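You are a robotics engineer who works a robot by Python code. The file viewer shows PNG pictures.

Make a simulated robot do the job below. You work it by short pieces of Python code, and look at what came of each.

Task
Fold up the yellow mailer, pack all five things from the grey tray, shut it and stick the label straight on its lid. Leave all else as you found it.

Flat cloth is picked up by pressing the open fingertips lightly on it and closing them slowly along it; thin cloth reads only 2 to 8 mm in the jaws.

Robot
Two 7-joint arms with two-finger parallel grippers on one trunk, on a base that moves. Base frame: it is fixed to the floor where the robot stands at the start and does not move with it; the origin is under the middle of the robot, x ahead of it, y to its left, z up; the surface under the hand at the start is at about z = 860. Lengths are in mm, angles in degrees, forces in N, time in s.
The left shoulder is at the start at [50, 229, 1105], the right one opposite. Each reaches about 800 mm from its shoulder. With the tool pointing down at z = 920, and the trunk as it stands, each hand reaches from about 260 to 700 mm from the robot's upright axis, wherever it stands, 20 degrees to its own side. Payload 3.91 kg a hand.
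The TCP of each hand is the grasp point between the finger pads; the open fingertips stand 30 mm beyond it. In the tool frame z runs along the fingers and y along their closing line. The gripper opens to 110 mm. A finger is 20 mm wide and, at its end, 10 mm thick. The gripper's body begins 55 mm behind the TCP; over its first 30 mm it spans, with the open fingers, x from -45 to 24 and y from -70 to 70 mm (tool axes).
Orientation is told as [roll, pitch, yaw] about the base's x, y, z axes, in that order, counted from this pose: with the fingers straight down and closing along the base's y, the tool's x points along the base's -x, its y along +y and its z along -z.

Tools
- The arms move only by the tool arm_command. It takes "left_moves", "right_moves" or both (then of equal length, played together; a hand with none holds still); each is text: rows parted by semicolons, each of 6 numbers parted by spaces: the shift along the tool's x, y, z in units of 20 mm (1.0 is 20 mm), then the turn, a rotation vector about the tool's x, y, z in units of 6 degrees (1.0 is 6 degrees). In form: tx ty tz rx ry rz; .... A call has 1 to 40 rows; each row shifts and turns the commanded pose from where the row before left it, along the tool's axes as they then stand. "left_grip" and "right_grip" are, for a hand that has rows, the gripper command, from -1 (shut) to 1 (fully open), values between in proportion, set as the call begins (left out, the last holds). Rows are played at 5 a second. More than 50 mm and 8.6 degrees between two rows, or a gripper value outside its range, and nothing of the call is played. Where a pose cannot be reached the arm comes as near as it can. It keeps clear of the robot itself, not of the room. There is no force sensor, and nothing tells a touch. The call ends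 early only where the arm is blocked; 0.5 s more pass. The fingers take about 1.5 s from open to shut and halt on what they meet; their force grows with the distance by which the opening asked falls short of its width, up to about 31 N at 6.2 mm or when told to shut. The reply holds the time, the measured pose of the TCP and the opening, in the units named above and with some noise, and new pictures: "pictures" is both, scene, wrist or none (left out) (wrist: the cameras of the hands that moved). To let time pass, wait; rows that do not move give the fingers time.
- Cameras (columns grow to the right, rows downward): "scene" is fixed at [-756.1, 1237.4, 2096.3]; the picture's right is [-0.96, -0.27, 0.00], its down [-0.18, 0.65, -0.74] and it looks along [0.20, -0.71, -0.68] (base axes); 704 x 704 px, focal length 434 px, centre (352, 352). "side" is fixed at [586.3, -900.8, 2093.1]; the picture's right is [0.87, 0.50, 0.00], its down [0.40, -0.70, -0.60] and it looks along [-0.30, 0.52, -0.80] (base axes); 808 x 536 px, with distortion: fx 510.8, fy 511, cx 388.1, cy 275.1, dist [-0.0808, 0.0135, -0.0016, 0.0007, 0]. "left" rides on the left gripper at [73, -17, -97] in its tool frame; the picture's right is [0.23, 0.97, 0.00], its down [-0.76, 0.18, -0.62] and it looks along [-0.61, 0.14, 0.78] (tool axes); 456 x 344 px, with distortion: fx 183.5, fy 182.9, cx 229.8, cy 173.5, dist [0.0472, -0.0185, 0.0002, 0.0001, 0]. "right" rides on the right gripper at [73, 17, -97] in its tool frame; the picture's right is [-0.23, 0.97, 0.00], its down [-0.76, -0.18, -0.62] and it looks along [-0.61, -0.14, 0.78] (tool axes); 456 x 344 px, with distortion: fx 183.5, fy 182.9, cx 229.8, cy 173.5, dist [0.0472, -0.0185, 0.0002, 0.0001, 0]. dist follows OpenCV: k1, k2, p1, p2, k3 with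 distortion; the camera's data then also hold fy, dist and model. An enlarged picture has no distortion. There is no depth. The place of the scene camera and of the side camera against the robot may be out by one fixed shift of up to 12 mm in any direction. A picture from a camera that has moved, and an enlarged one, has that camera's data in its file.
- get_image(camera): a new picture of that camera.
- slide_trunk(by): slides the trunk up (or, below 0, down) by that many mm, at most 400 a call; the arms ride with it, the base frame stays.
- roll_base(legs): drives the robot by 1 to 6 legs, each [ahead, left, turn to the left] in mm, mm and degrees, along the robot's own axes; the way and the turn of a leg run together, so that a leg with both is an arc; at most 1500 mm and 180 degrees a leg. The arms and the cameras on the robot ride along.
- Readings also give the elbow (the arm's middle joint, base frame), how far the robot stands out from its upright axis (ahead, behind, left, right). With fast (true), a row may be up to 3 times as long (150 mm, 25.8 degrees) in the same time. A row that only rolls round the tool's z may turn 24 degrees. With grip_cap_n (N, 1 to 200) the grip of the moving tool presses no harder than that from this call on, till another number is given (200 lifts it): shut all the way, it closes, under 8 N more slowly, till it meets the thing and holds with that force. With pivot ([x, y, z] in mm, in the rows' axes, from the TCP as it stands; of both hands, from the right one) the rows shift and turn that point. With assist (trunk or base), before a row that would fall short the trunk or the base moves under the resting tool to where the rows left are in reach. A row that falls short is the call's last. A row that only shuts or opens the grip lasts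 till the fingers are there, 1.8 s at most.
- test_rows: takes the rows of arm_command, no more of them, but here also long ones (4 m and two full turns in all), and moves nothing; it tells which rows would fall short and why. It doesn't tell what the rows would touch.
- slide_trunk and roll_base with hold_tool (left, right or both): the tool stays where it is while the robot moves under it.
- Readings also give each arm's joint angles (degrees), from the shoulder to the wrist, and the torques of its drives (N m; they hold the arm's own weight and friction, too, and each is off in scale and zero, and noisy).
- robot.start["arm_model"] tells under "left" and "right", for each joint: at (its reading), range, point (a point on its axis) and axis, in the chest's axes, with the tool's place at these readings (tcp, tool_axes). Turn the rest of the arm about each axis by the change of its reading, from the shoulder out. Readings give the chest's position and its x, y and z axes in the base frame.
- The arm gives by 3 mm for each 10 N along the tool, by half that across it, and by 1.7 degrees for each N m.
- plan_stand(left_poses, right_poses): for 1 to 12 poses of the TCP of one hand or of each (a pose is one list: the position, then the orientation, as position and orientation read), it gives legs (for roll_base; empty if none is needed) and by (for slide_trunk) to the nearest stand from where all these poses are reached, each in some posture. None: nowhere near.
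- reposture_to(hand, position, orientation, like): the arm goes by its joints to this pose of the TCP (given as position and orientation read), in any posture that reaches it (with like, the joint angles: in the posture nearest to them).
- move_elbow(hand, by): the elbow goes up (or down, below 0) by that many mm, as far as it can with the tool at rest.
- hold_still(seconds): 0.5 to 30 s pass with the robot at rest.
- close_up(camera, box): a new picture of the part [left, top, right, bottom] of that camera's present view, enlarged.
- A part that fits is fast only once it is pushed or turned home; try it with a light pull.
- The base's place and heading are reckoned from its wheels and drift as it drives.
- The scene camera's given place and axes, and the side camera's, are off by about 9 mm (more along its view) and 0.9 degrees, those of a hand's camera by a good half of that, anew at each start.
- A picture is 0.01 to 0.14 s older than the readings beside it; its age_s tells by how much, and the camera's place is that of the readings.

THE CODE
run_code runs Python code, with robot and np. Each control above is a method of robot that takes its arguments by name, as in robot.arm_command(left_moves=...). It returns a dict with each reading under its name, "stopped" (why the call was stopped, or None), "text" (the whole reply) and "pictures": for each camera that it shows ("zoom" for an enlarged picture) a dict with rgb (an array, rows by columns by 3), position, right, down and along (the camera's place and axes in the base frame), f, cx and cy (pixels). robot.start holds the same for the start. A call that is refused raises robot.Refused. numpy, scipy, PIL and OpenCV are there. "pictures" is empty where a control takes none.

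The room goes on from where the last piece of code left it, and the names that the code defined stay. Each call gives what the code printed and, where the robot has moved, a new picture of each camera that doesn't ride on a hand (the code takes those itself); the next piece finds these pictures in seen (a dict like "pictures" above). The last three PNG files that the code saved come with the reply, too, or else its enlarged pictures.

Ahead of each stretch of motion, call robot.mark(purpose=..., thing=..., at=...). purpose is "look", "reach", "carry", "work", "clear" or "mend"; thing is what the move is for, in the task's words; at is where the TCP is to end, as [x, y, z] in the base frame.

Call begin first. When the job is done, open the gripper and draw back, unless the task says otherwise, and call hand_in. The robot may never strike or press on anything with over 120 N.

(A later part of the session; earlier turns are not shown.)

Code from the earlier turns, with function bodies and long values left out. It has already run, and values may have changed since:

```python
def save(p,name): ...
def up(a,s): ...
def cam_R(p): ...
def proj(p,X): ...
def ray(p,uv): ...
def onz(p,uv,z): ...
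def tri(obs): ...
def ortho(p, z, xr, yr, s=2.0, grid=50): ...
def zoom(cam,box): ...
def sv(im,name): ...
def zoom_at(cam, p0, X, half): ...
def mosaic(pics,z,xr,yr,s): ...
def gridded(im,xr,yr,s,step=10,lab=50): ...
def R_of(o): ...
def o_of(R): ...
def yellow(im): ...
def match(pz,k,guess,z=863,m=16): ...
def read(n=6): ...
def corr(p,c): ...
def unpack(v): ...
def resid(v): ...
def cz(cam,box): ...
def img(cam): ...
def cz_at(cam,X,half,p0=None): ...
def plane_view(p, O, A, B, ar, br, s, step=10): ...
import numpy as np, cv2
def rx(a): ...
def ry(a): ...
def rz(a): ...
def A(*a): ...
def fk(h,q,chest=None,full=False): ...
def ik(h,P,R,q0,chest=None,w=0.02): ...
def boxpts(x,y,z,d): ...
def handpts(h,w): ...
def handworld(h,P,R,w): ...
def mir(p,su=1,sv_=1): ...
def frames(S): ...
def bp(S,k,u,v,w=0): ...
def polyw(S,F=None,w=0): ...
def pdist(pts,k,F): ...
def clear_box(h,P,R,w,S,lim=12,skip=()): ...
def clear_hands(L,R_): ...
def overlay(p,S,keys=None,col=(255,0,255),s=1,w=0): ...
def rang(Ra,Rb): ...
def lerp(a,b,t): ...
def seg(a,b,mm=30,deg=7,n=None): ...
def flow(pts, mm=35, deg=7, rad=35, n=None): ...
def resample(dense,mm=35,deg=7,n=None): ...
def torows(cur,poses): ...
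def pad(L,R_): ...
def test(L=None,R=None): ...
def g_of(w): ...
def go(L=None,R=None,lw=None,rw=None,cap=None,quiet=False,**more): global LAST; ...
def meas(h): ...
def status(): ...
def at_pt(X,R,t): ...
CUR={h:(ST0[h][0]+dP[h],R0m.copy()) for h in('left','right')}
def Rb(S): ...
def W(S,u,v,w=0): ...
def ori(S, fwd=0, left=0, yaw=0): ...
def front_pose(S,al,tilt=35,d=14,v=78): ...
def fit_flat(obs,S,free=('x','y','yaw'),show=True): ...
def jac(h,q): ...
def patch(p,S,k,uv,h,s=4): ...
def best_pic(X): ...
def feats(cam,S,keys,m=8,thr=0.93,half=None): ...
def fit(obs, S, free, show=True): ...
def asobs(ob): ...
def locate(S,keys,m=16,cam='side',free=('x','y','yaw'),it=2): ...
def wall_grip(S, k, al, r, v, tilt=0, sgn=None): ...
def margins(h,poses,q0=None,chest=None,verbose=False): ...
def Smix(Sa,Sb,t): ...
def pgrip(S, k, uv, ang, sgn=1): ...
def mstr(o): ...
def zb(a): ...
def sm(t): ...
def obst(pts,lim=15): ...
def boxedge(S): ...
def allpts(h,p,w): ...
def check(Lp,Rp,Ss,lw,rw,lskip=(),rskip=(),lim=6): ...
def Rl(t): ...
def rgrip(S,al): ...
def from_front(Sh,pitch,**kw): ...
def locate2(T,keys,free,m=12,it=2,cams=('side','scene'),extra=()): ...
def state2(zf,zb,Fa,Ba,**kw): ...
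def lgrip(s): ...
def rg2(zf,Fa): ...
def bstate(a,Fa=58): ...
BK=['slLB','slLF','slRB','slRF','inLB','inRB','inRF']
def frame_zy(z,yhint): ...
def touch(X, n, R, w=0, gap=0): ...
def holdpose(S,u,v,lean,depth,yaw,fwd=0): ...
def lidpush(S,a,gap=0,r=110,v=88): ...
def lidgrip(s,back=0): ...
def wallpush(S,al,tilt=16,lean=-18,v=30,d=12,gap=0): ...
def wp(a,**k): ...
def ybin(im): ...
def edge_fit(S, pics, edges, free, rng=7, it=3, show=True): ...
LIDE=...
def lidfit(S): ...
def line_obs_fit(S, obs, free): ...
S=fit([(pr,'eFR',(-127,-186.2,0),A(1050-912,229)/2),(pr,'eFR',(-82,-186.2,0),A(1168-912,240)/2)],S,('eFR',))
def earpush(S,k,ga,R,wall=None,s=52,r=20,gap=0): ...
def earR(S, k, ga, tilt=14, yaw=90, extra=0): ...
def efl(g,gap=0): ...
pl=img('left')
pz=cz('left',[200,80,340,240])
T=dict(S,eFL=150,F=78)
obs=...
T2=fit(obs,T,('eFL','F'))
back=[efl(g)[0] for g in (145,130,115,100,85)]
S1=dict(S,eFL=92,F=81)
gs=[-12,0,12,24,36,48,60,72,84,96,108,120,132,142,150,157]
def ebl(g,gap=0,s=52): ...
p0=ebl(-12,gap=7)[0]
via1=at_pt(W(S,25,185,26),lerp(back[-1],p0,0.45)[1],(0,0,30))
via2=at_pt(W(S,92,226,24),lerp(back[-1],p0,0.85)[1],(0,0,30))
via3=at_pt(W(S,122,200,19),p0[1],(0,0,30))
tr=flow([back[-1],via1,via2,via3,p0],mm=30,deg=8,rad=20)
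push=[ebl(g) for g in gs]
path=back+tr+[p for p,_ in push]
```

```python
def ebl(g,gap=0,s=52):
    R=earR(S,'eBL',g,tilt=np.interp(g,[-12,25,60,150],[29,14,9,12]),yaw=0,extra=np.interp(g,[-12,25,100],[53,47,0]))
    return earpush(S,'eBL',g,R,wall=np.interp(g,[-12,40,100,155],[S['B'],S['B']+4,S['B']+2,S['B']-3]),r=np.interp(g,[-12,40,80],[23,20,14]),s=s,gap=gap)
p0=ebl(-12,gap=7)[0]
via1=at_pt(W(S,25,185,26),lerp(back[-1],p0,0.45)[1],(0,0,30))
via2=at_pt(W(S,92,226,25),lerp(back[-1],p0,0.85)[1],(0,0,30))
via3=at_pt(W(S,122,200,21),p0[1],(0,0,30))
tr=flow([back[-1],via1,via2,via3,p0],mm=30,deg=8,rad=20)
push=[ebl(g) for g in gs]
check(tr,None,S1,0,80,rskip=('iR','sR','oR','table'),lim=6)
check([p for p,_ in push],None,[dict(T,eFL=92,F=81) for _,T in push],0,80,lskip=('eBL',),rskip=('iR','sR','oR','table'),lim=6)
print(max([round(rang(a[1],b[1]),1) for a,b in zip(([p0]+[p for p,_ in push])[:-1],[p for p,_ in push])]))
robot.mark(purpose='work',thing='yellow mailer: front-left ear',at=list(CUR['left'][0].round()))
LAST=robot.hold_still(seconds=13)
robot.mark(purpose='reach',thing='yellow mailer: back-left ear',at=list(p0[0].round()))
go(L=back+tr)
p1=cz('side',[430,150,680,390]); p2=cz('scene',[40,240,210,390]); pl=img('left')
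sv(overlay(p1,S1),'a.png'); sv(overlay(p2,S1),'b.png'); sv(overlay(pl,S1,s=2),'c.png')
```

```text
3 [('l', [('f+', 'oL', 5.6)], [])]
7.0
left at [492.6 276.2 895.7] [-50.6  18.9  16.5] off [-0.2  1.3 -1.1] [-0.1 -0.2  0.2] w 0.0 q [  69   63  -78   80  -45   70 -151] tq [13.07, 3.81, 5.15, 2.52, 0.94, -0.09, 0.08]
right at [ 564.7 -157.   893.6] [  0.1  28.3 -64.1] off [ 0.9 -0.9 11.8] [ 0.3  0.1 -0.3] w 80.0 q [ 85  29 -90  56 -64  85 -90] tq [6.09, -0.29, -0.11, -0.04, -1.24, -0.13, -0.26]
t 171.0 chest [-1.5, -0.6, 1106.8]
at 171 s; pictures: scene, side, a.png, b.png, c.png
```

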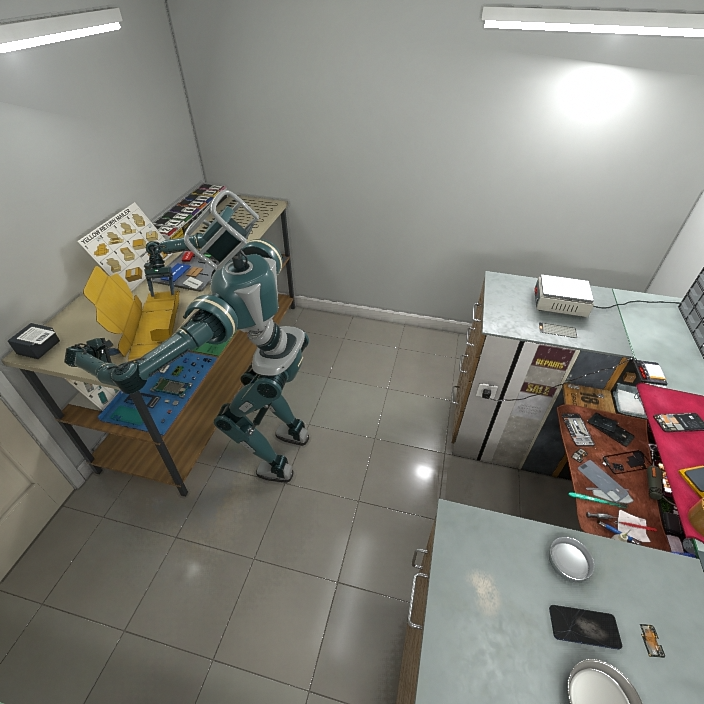

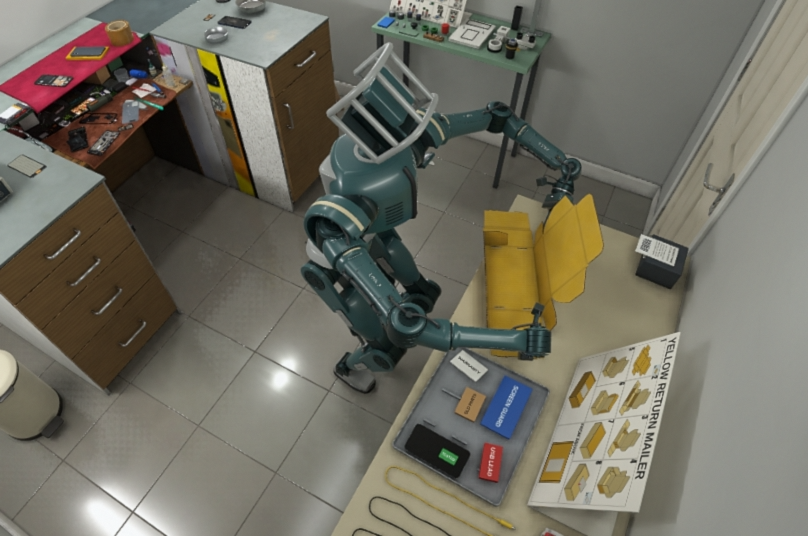

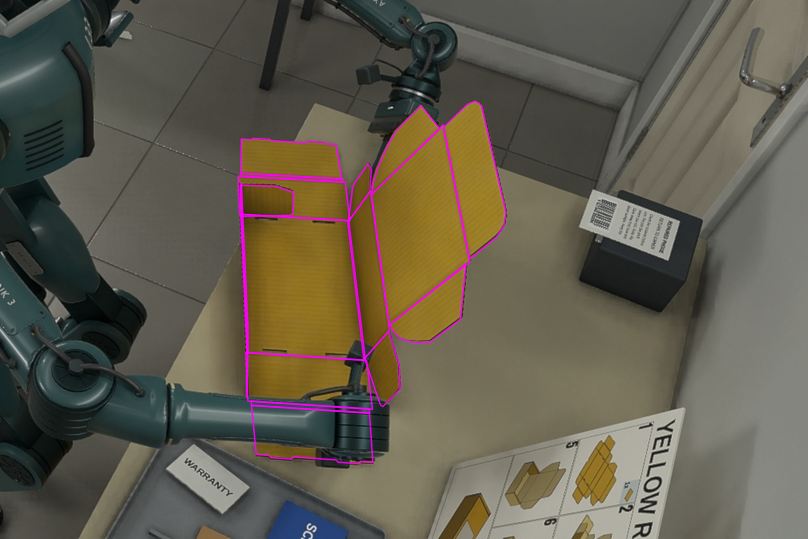

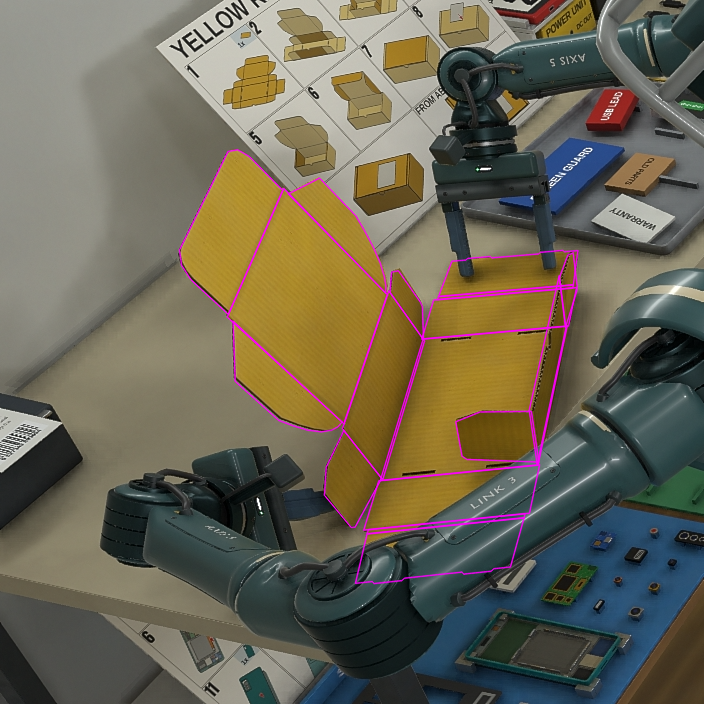

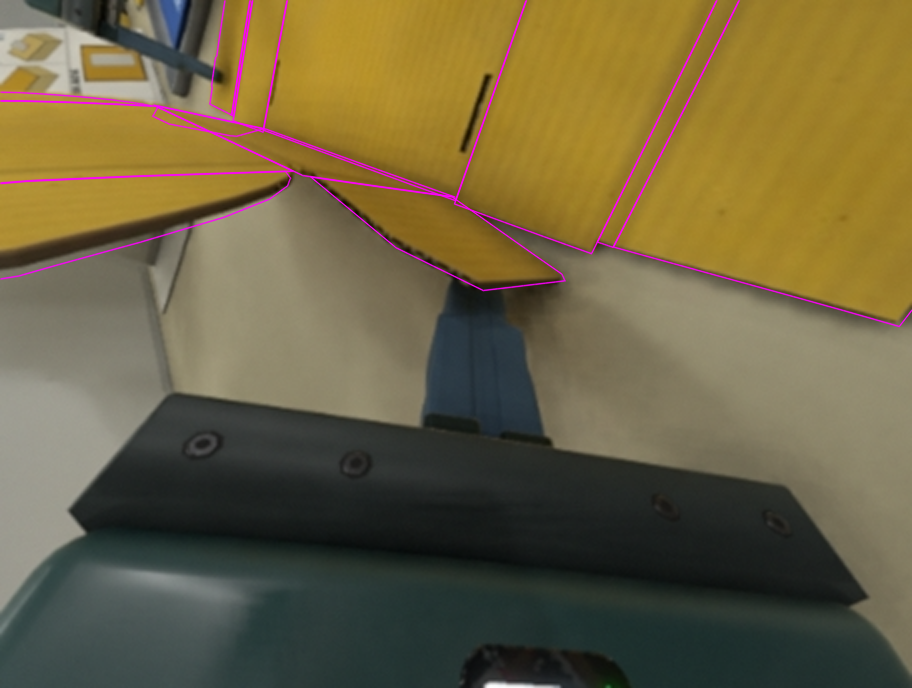

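```python
S['eFL']=92; S['F']=81
robot.mark(purpose='work',thing='yellow mailer: back-left ear',at=list(push[-1][0][0].round()))
go(L=[p for p,_ in push])
T=dict(push[-1][1],eFL=92,F=81)
p1=cz('side',[430,150,680,390]); p2=cz('scene',[40,240,210,390]); pl=img('left')
sv(overlay(p1,T),'a.png'); sv(overlay(p2,T),'b.png'); sv(overlay(pl,T,s=2),'c.png')
```

```text
left at [467.3 148.3 907.8] [ -4.8 -10.8  26. ] off [-0.2 -1.2  1.6] [-0.1  0.2  0.1] w 0.0 q [  88   41  -90  109 -103   85  -86] tq [15.08, 0.75, 5.37, 1.58, -0.46, -0.24, 0.01]
right at [ 564.6 -157.   893.6] [  0.   28.3 -63.8] off [ 0.8 -0.9 11.8] [0.3 0.1 0.1] w 80.0 q [ 85  28 -90  56 -64  86 -91] tq [5.97, -0.37, -0.19, -0.27, -1.24, -0.13, -0.17]
t 174.7 chest [-0.9, 1.1, 1108.4]
at 175 s; pictures: scene, side, a.png, b.png, c.png
```

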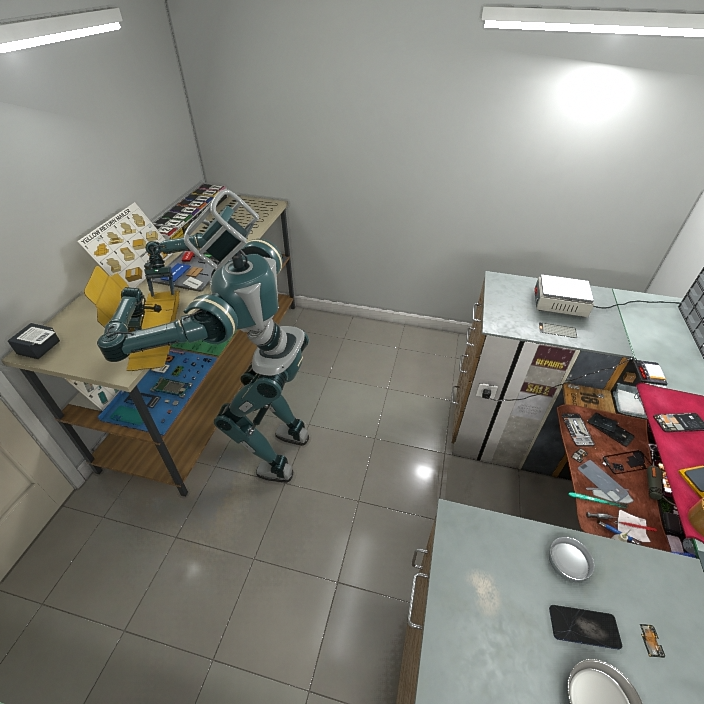

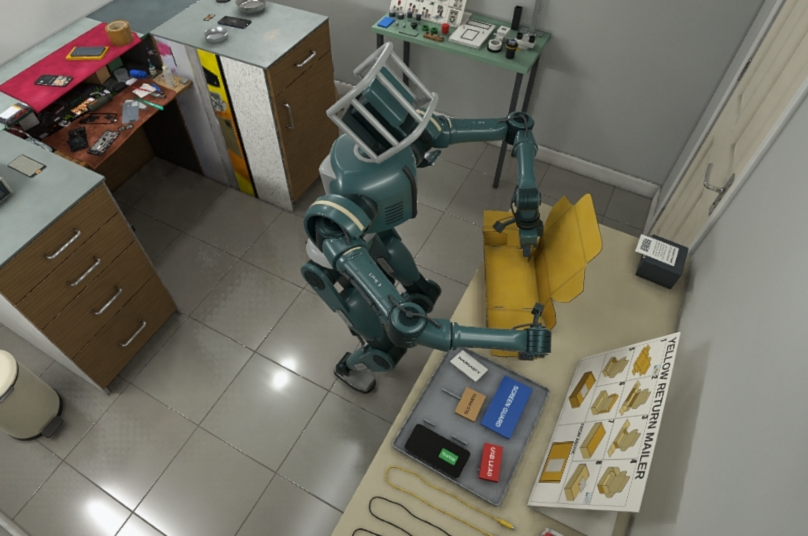

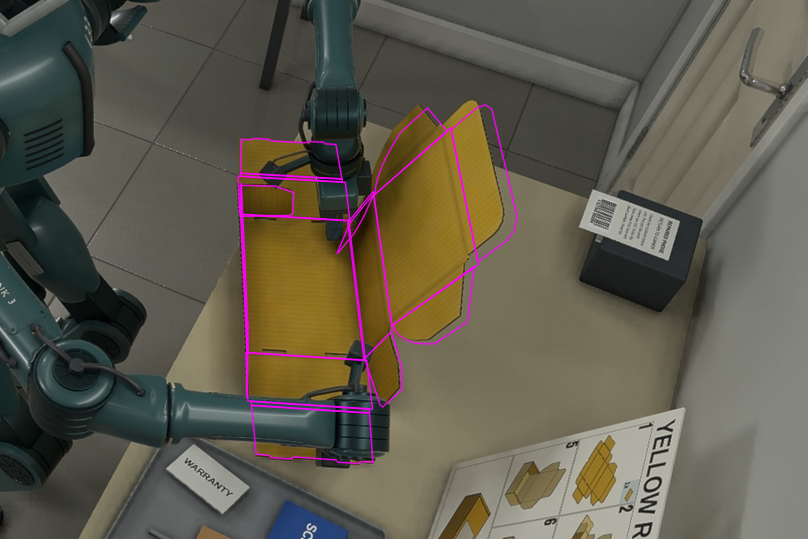

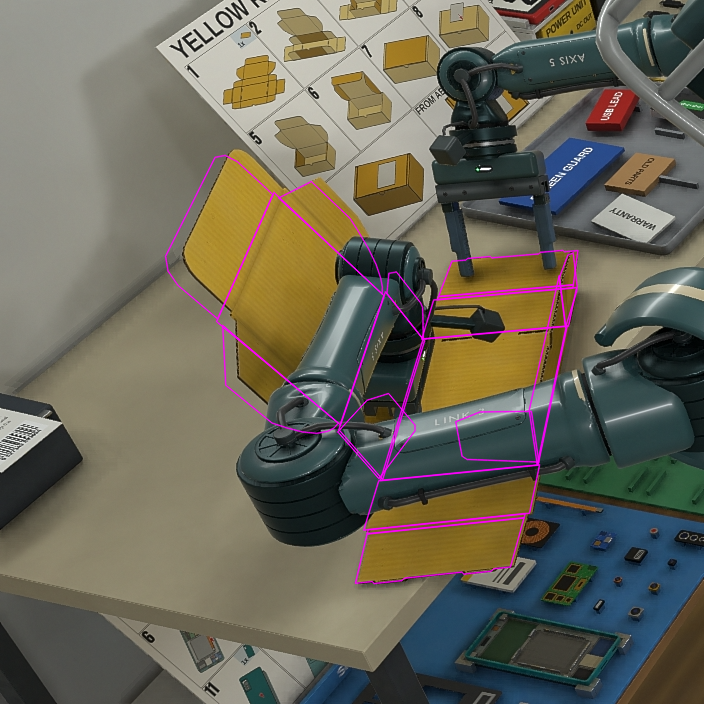

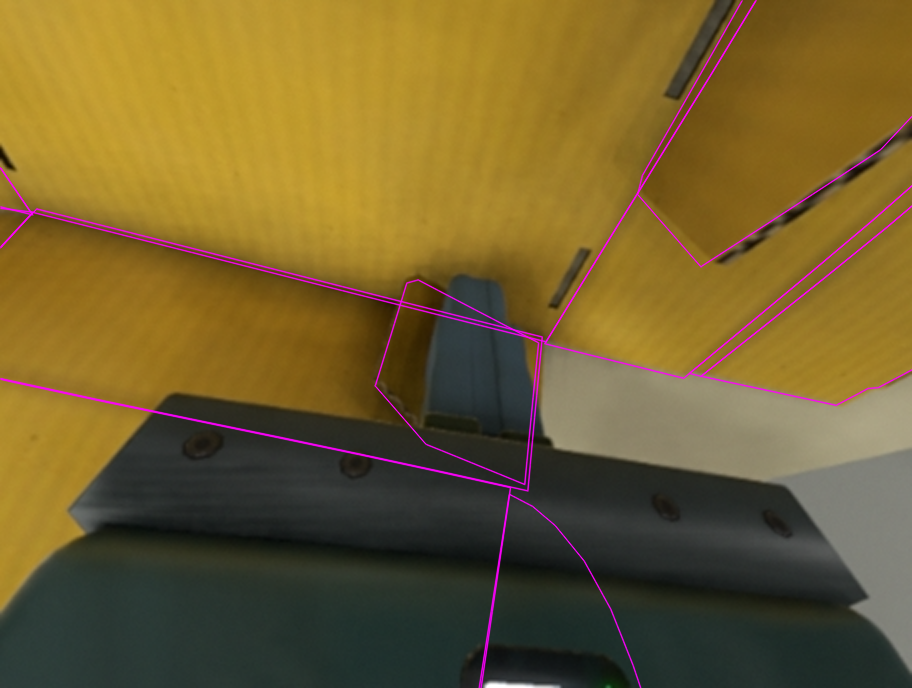

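```python
S=lidfit(dict(S,eBL=157)) if False else S
S['eBL']=92
def ebl2(g,r):
    R=earR(S,'eBL',g,tilt=np.interp(g,[60,150],[9,12]),yaw=0)
    R=lerp((A(0,0,0),R),(A(0,0,0),ori(S,20,0,0)),np.interp(g,[86,150],[0.7,0]))[1]
    return earpush(S,'eBL',g,R,wall=S['B'],r=r,s=52)[0]
ret=[ebl2(g,r) for g,r in ((146,14),(132,18),(117,26),(102,38),(86,55))]
Rp=ori(S,35,0,0)
top=at_pt(W(S,-8,118,92),ori(S,28,0,0),(0,0,30))
up1=ret+flow([ret[-1],at_pt(W(S,14,128,88),ret[-1][1],(0,0,30)),top],mm=22,deg=6,rad=15)
pin=at_pt(W(S,14,112.5,24),Rp,(0,0,30))
dn=seg(top,pin,mm=22)
check(up1,None,S,0,80,rskip=('iR','sR','oR','table'),lim=5)
check(dn,None,S,34,80,rskip=('iR','sR','oR','table'),lim=8)
print(mstr(margins('left',[CUR['left']]+up1+dn)))
S2=dict(S,x=468,y=68,yaw=-20,F=90,B=90,eFL=90,eBL=90)
def lhold(T,w=6): return at_pt(W(T,14,114.2,w),ori(T,35,0,0),(0,0,30))
mv=[lhold(dict(S2,x=S['x']+(S2['x']-S['x'])*t,y=S['y']+(S2['y']-S['y'])*t,yaw=S['yaw']+(S2['yaw']-S['yaw'])*t)) for t in np.linspace(0,1,9)]
print(mstr(margins('left',dn+mv)))
r=test(L=up1+dn+mv)
```

```text
1 [('l', [('f+', 'eBL', 1.7)], [])]
2 [('l', [('f+', 'eBL', -1.5)], [])]
3 [('l', [('f-', 'eBL', -1.5), ('f+', 'eBL', 0.3)], [])]
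4 [('l', [('f-', 'eBL', 4.5)], [])]
0/j6:29 0/j6:30 0/j4:28 0/j4:26 0/j4:24 0/j6:23 0/j6:21 0/j6:18 0/j4:15 0/j4:12 0/j4:11 0/j4:11 0/j4:12 0/j4:12 | [  91.   40. -100.  131. -126.   99.  -63.]
0/j4:11 0/j4:11 0/j4:12 0/j4:12 0/j4:13 0/j4:13 0/j4:13 0/j4:15 0/j4:16 0/j4:18 0/j4:21 0/j4:24 0/j4:27 | [  93.   53. -104.  116. -123.   55. -125.]
every row is in reach
at 175 s; pictures: scene, side
```

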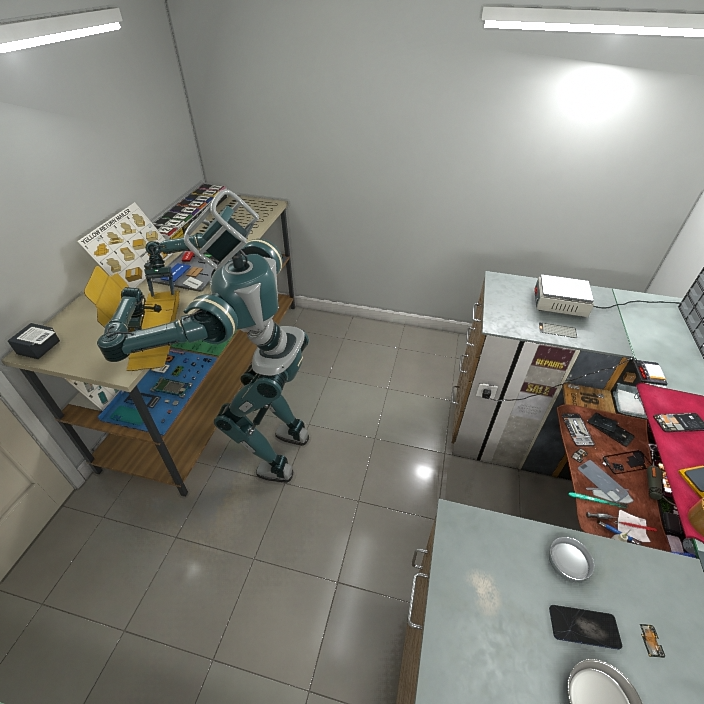

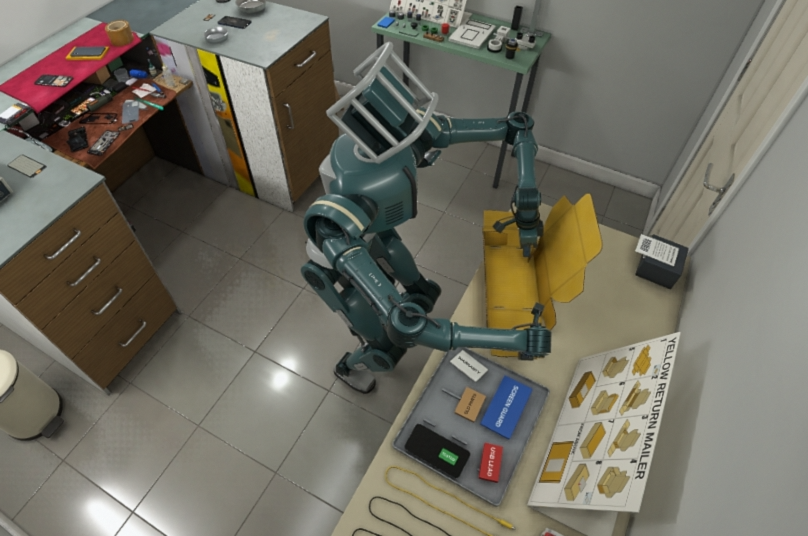

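```python
robot.mark(purpose='work',thing='yellow mailer: back-left ear',at=list(CUR['left'][0].round()))
LAST=robot.hold_still(seconds=11)
robot.mark(purpose='reach',thing='yellow mailer: both left ear tips',at=list(pin[0].round()))
go(L=up1)
p1=cz('side',[430,150,680,390]); p2=cz('scene',[40,240,210,390]); pl=img('left')
sv(overlay(p1,S),'a.png'); sv(overlay(p2,S),'b.png'); sv(overlay(pl,S,s=2),'c.png')
```

```text
left at [393.  158.4 981.5] [ -0.5 -28.2  25.6] off [1.8 0.4 0.9] [-0.3 -0.4 -0. ] w 0.0 q [  97   42  -90  132 -109  102  -67] tq [12.08, -0.64, 4.33, -0.08, -0.47, 0.24, 0.08]
right at [ 564.6 -156.9  893.6] [  0.   28.3 -63.8] off [ 0.8 -0.8 11.8] [0.3 0.1 0.1] w 80.0 q [ 84  28 -90  56 -64  85 -91] tq [5.93, -0.29, -0.4, -0.13, -1.25, -0.16, -0.14]
t 188.1 chest [-1.3, 0.3, 1112.9]
at 188 s; pictures: scene, side, a.png, b.png, c.png
```

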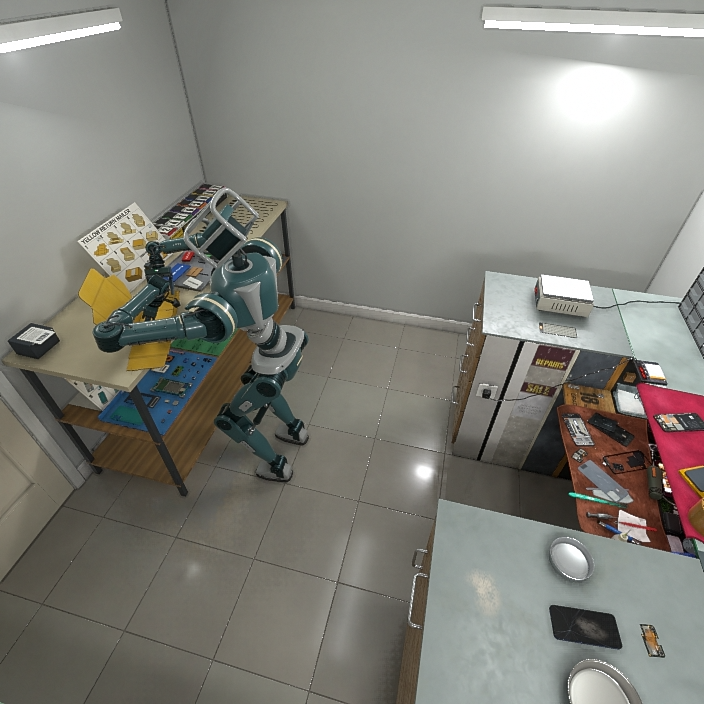

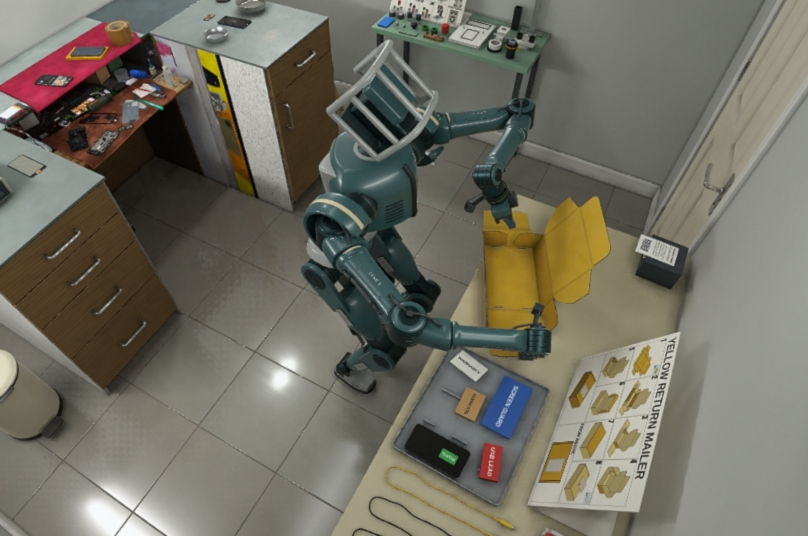

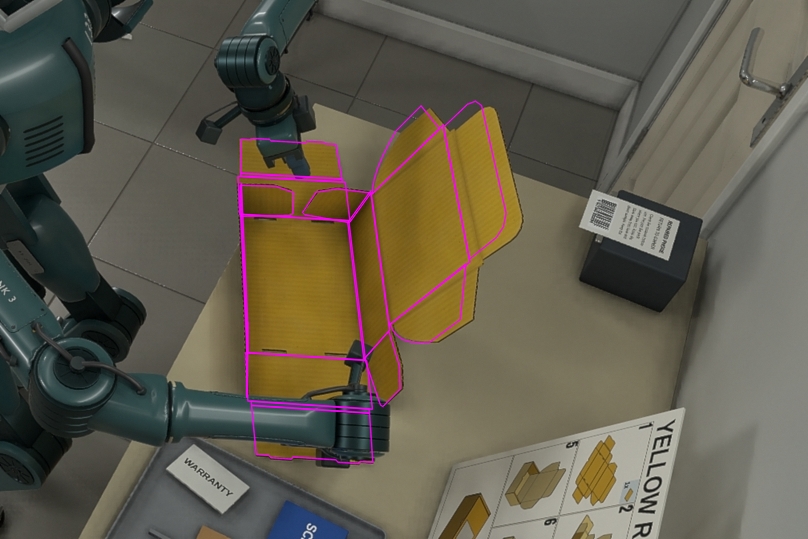

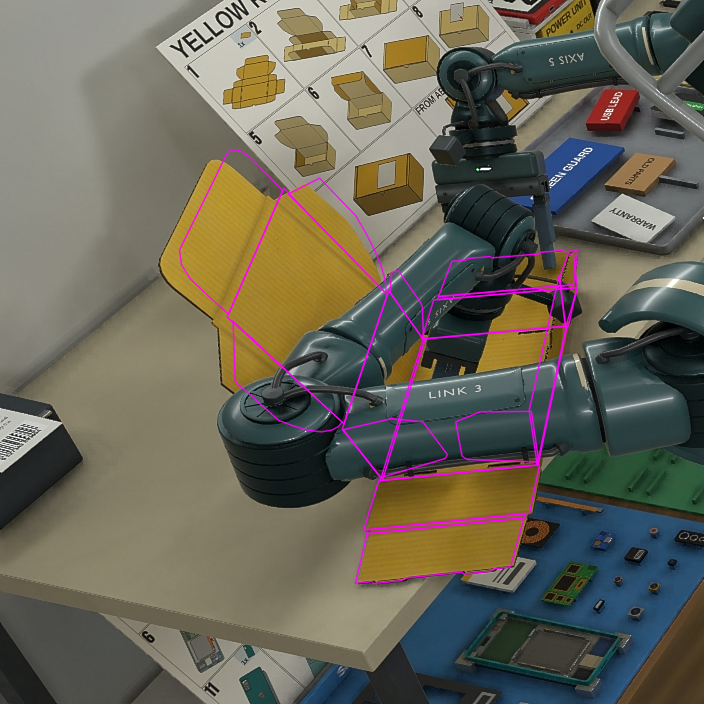

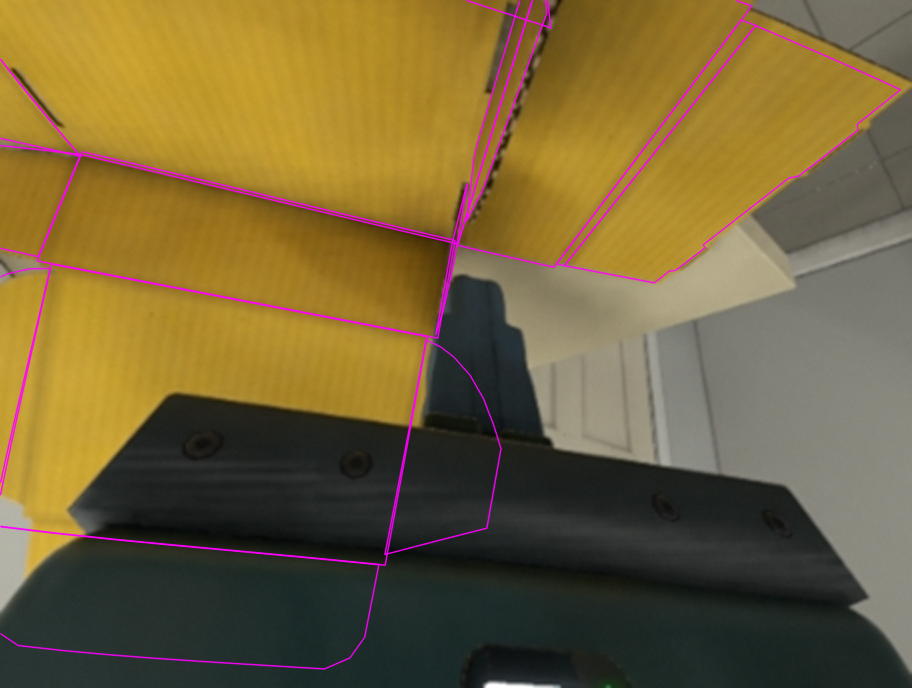

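```python
print(LIDE)
S=locate(S,BK,m=8,it=1)
S=edge_fit(dict(S,B=74),[cz('side',[500,170,640,350]),cz('scene',[70,255,160,360])],[e for e in LIDE if e[0]!='eBL'],('B','lid','eBR'),rng=10)
pz=cz('side',[475,210,555,260]); sv(overlay(pz,dict(S,eBL=89,eFL=90)),'a.png'); sv(pz['rgb'],'b.png')
pz2=cz('left',[190,0,310,140]); sv(overlay(pz2,dict(S,eBL=89,eFL=90),keys=['eBL','eFL','base']),'c.png')
```

```text
[('tuck', 4, 5), ('tuck', 1, 2), ('tuck', 7, 0), ('dR', 6, 7), ('dR', 7, 8), ('dL', 6, 7), ('dL', 7, 8), ('eBR', 2, 3), ('eBR', 3, 4), ('eBL', 2, 3), ('eBL', 3, 4)]
{'x': 460.9, 'y': 60.4, 'yaw': 25.8} n 5 res [0.2 0.2 0.2 0.8 0.7]
{'B': 73.0, 'lid': -10.0, 'eBR': -12.0} n 90 rms 1.06
at 188 s; pictures: a.png, b.png, c.png
```

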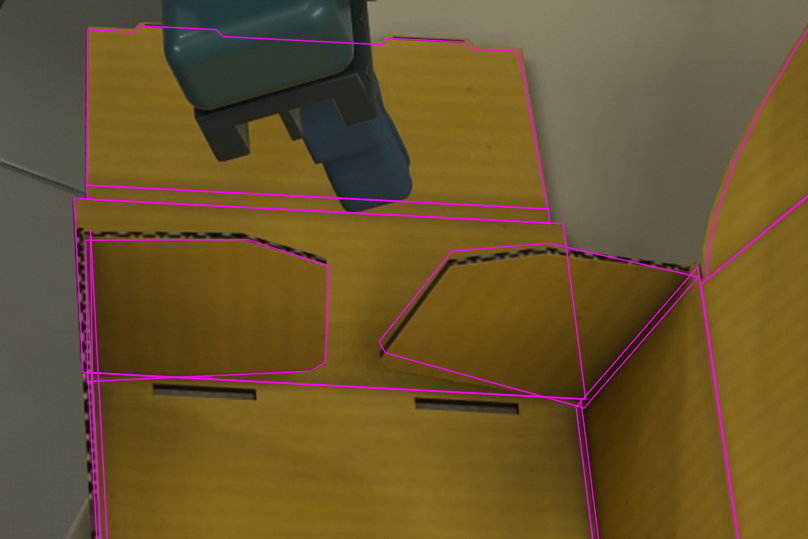

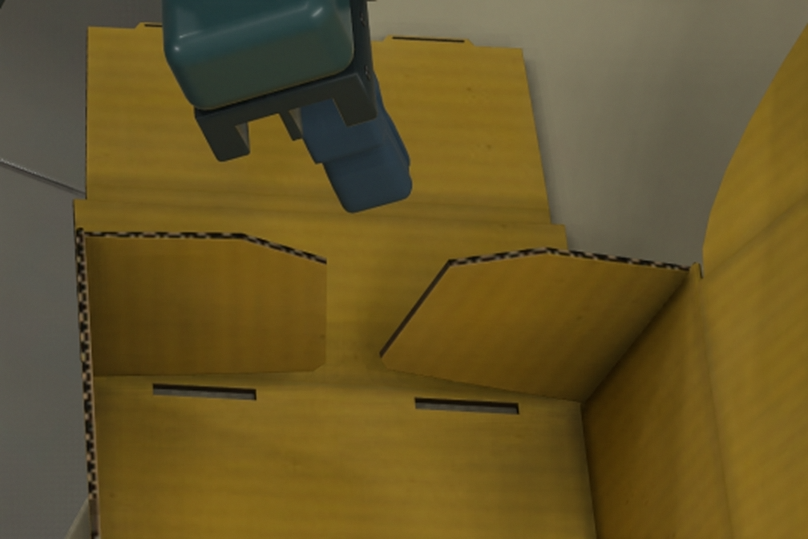

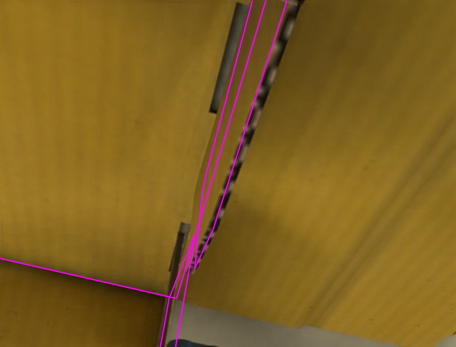

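```python
S.update(F=79.5,eFL=90,eBL=92.5)
TL=42
def lhold(T,w=9.5,u=16): return at_pt(W(T,u,114.0,w),ori(T,TL,0,0),(0,0,30))
pin=lhold(S,32)
mid=at_pt(W(S,-2,114,72),ori(S,36,0,0),(0,0,30))
dn=flow([CUR['left'],mid,pin],mm=17,deg=4,rad=15)
dn2=seg(pin,lhold(S),n=4)
check(dn,None,S,30,80,rskip=('iR','sR','oR','table'),lim=8)
print(len(dn),mstr(margins('left',dn+dn2)))
r=test(L=dn+dn2)
# side sketch of pad against the ears
im=np.full((500,900,3),255,np.uint8)
def px(X): l=(X-W(S,0,0))@Rb(S); return (int(450+l[0]*5),int(450-l[2]*5))
for T,c in ((S,(0,0,255)),(dict(S,F=90,B=90),(0,160,0))):
    for k in ('eFL','eBL'): cv2.polylines(im,[np.array([px(x) for x in polyw(T)[k]])],True,c,1)
for p,c in ((pin,(0,0,255)),(lhold(S),(0,160,0))):
    cv2.polylines(im,[np.array([px(p[0]+p[1]@A(a,0,b)) for a,b in ((-10,30),(10,30),(10,-55),(-10,-55))])],True,c,2)
sv(im,'a.png')
```

```text
5 0/j4:10 0/j4:9 0/j4:9 0/j4:9 0/j4:10 0/j4:10 0/j4:10 0/j4:10 0/j4:11 | [  89.   37. -105.  133. -136.  102.  -57.]
every row is in reach
at 188 s; pictures: scene, side, a.png
```

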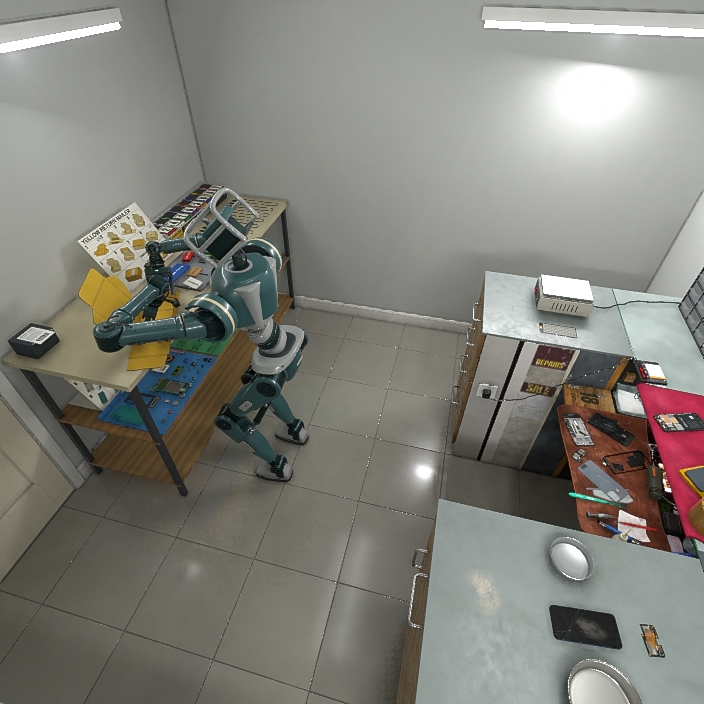

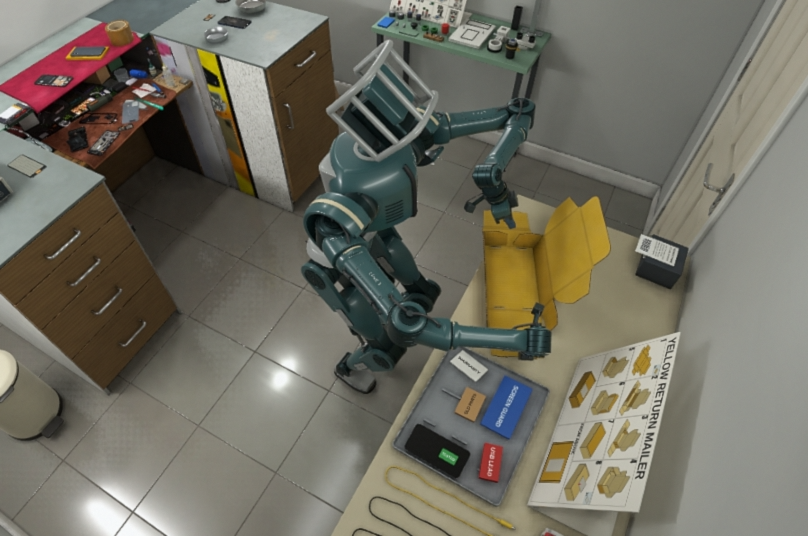

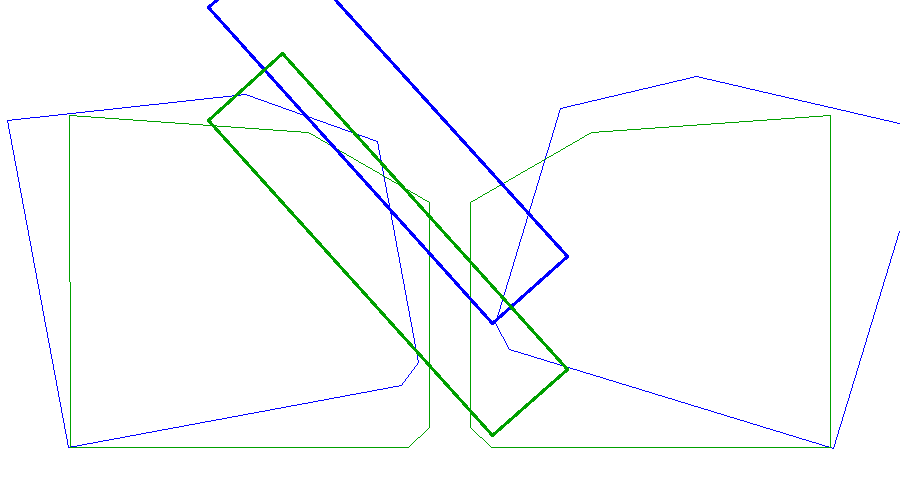

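```python
def lhold(T,w=8.5,u=12.5,tl=28.5): return at_pt(W(T,u,114.0,w),ori(T,tl,0,0),(0,0,30))
pin=lhold(S,32,16,42)
dn=flow([CUR['left'],mid,pin],mm=15,deg=4,rad=15)
dn2=seg(pin,lhold(S),n=5)
Ts=[dict(S,F=S['F']+(90-S['F'])*t,B=S['B']+(90-S['B'])*t,eBL=90) for t in np.linspace(0.2,1,5)]
check(dn2,None,Ts,3,80,rskip=('iR','sR','oR','table'),lim=8)
robot.mark(purpose='reach',thing='yellow mailer: both left ear tips',at=list(pin[0].round()))
go(L=dn,lw=30,quiet=True)
pl0=img('left')
go(L=[pin],lw=0,cap=9)
pl=img('left'); pz=cz('side',[475,210,555,260])
sv(overlay(pl0,S,s=2),'a.png'); sv(up(pl['rgb'],2),'b.png'); sv(pz['rgb'],'c.png')
```

```text
0 [('l', [('f-', 'eFL', 0.2), ('f-', 'eBL', 0.2), ('f+', 'eFL', -0.2), ('f+', 'eBL', -0.2)], [])]
1 [('l', [('f-', 'eFL', 0.2), ('f-', 'eBL', 0.2), ('f+', 'eFL', -0.2), ('f+', 'eBL', -0.2)], [])]
2 [('l', [('f-', 'eFL', 0.2), ('f-', 'eBL', 0.2), ('f+', 'eFL', -0.2), ('f+', 'eBL', -0.2)], [])]
3 [('l', [('f-', 'base', 7.9), ('f-', 'eFL', 0.2), ('f-', 'eBL', 0.2), ('f+', 'base', 7.9), ('f+', 'oL', 7.9), ('f+', 'eFL', -0.2), ('f+', 'eBL', -0.2), ('body', 'eFL', 7.5)], [])]
4 [('l', [('f-', 'base', 3.7), ('f-', 'oL', 5.6), ('f-', 'eFL', 0.2), ('f-', 'eBL', 0.2), ('f+', 'base', 3.7), ('f+', 'oL', 3.7), ('f+', 'eFL', -0.2), ('f+', 'eBL', -0.2), ('body', 'eFL', 6.8)], [('table', np.float64(6.5))])]
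left at [408.7 161.  918.1] [ -0.2 -42.   26.2] off [ 1.1 -0.3  1.7] [-0.1 -0.1  0.3] w 2.5 q [  95   36 -107  133 -132  101  -56] tq [12.14, 0.26, 3.47, 1.98, -0.64, 0.11, 0.04]
right at [ 564.6 -156.9  893.6] [  0.   28.3 -63.8] off [ 0.8 -0.8 11.8] [0.3 0.1 0.1] w 80.0 q [ 84  28 -90  56 -64  85 -91] tq [5.93, -0.52, -0.36, -0.14, -1.18, -0.12, -0.15]
t 192.2 chest [-1.0, 0.2, 1111.0]
at 192 s; pictures: scene, side, a.png, b.png, c.png
```

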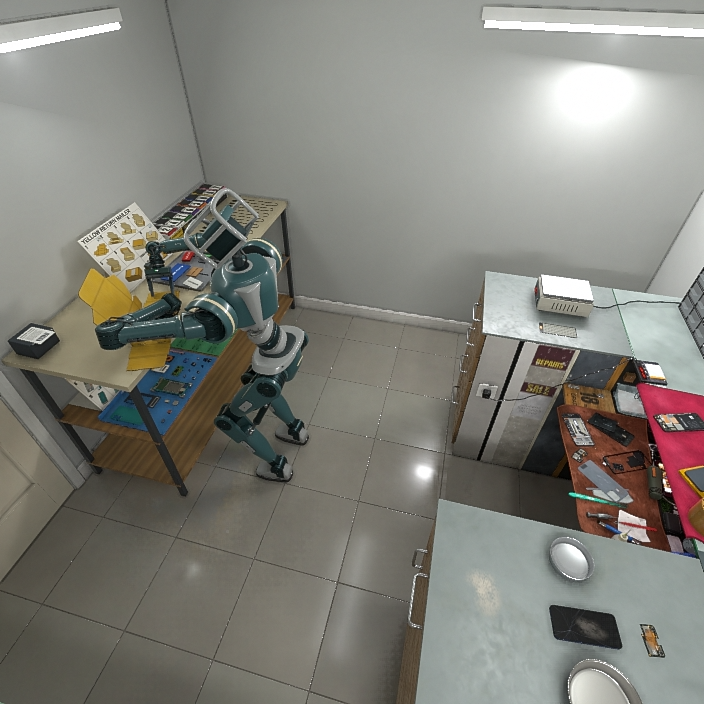

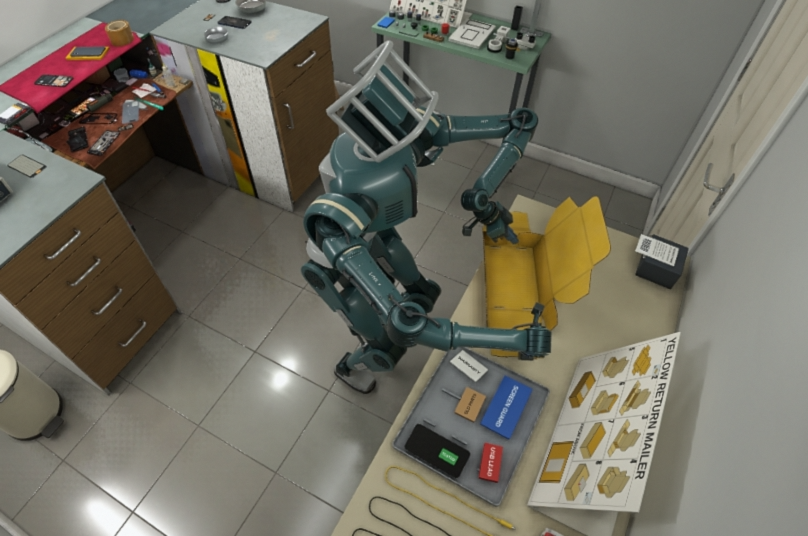

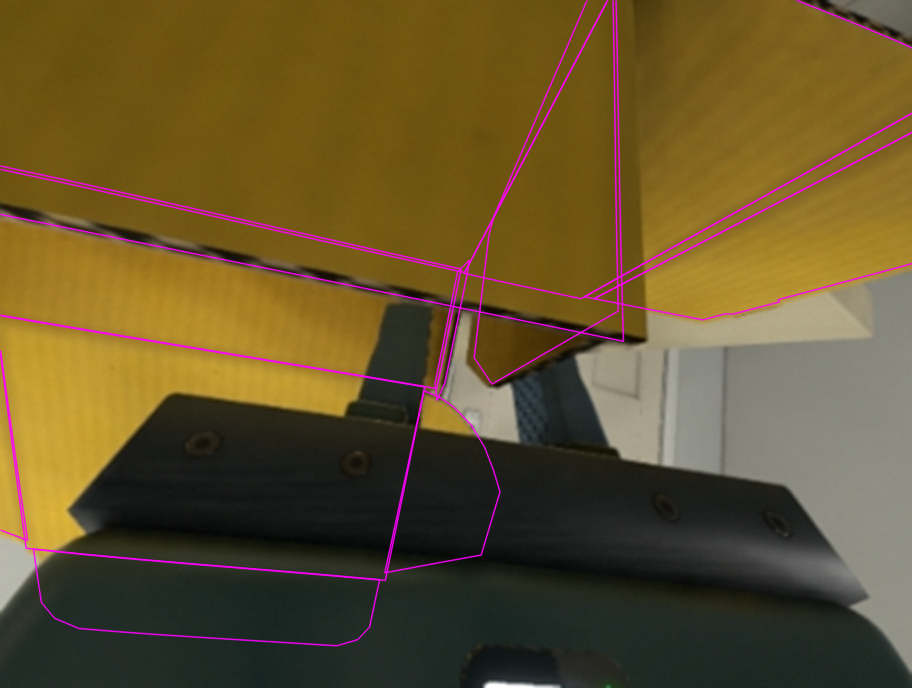

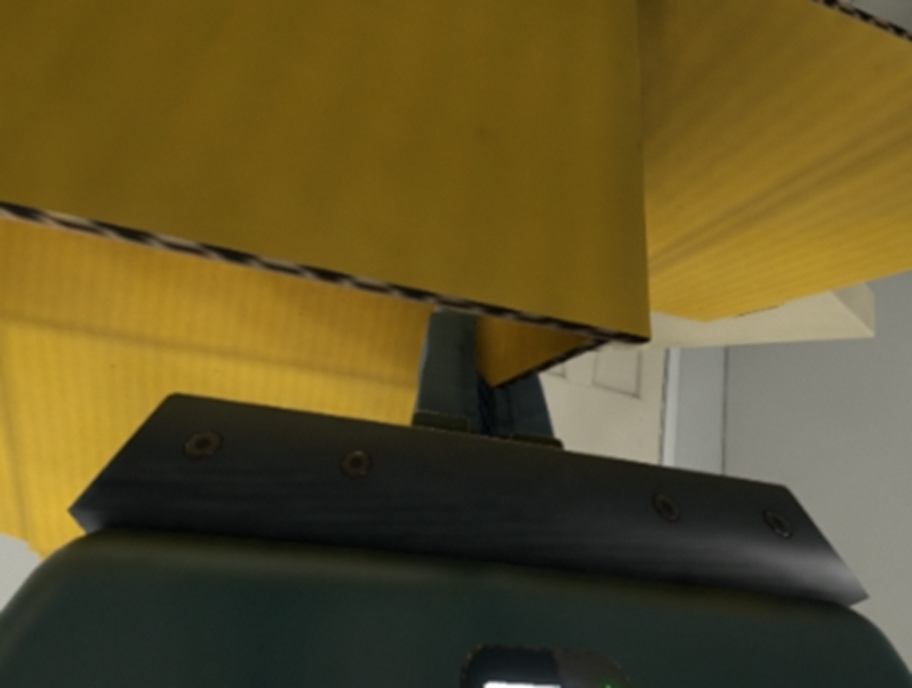

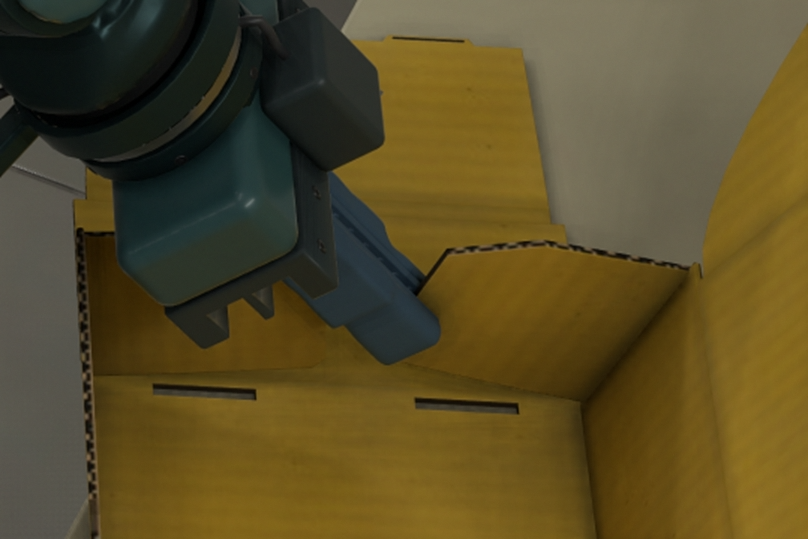

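```python
robot.mark(purpose='work',thing='yellow mailer: front and back walls upright',at=list(dn2[-1][0].round()))
go(L=dn2)
T=dict(S,F=90,B=90,eBL=90,eFL=90)
pz=cz('side',[475,210,555,260]); p1=cz('side',[430,150,680,390]); p2=cz('scene',[40,240,210,390])
sv(overlay(p1,T),'a.png'); sv(overlay(p2,T),'b.png'); sv(overlay(pz,T,keys=['eBL','eFL','F','B']),'c.png')
```

```text
left at [408.7 161.3 900.6] [ -0.1 -28.5  26. ] off [-1.  -0.9  3.6] [-0.1 -0.   0.2] w 2.8 q [  93   41 -103  128 -121   92  -65] tq [10.42, 0.11, 3.29, 0.85, -0.09, -0.36, -0.01]
right at [ 564.5 -156.9  893.6] [  0.   28.2 -63.7] off [ 0.7 -0.8 11.8] [0.2 0.1 0.2] w 80.0 q [ 84  28 -90  56 -64  85 -91] tq [5.97, -0.32, -0.35, 0.02, -1.11, 0.02, -0.08]
t 193.8 chest [-1.2, 0.1, 1111.0]
at 194 s; pictures: scene, side, a.png, b.png, c.png
```

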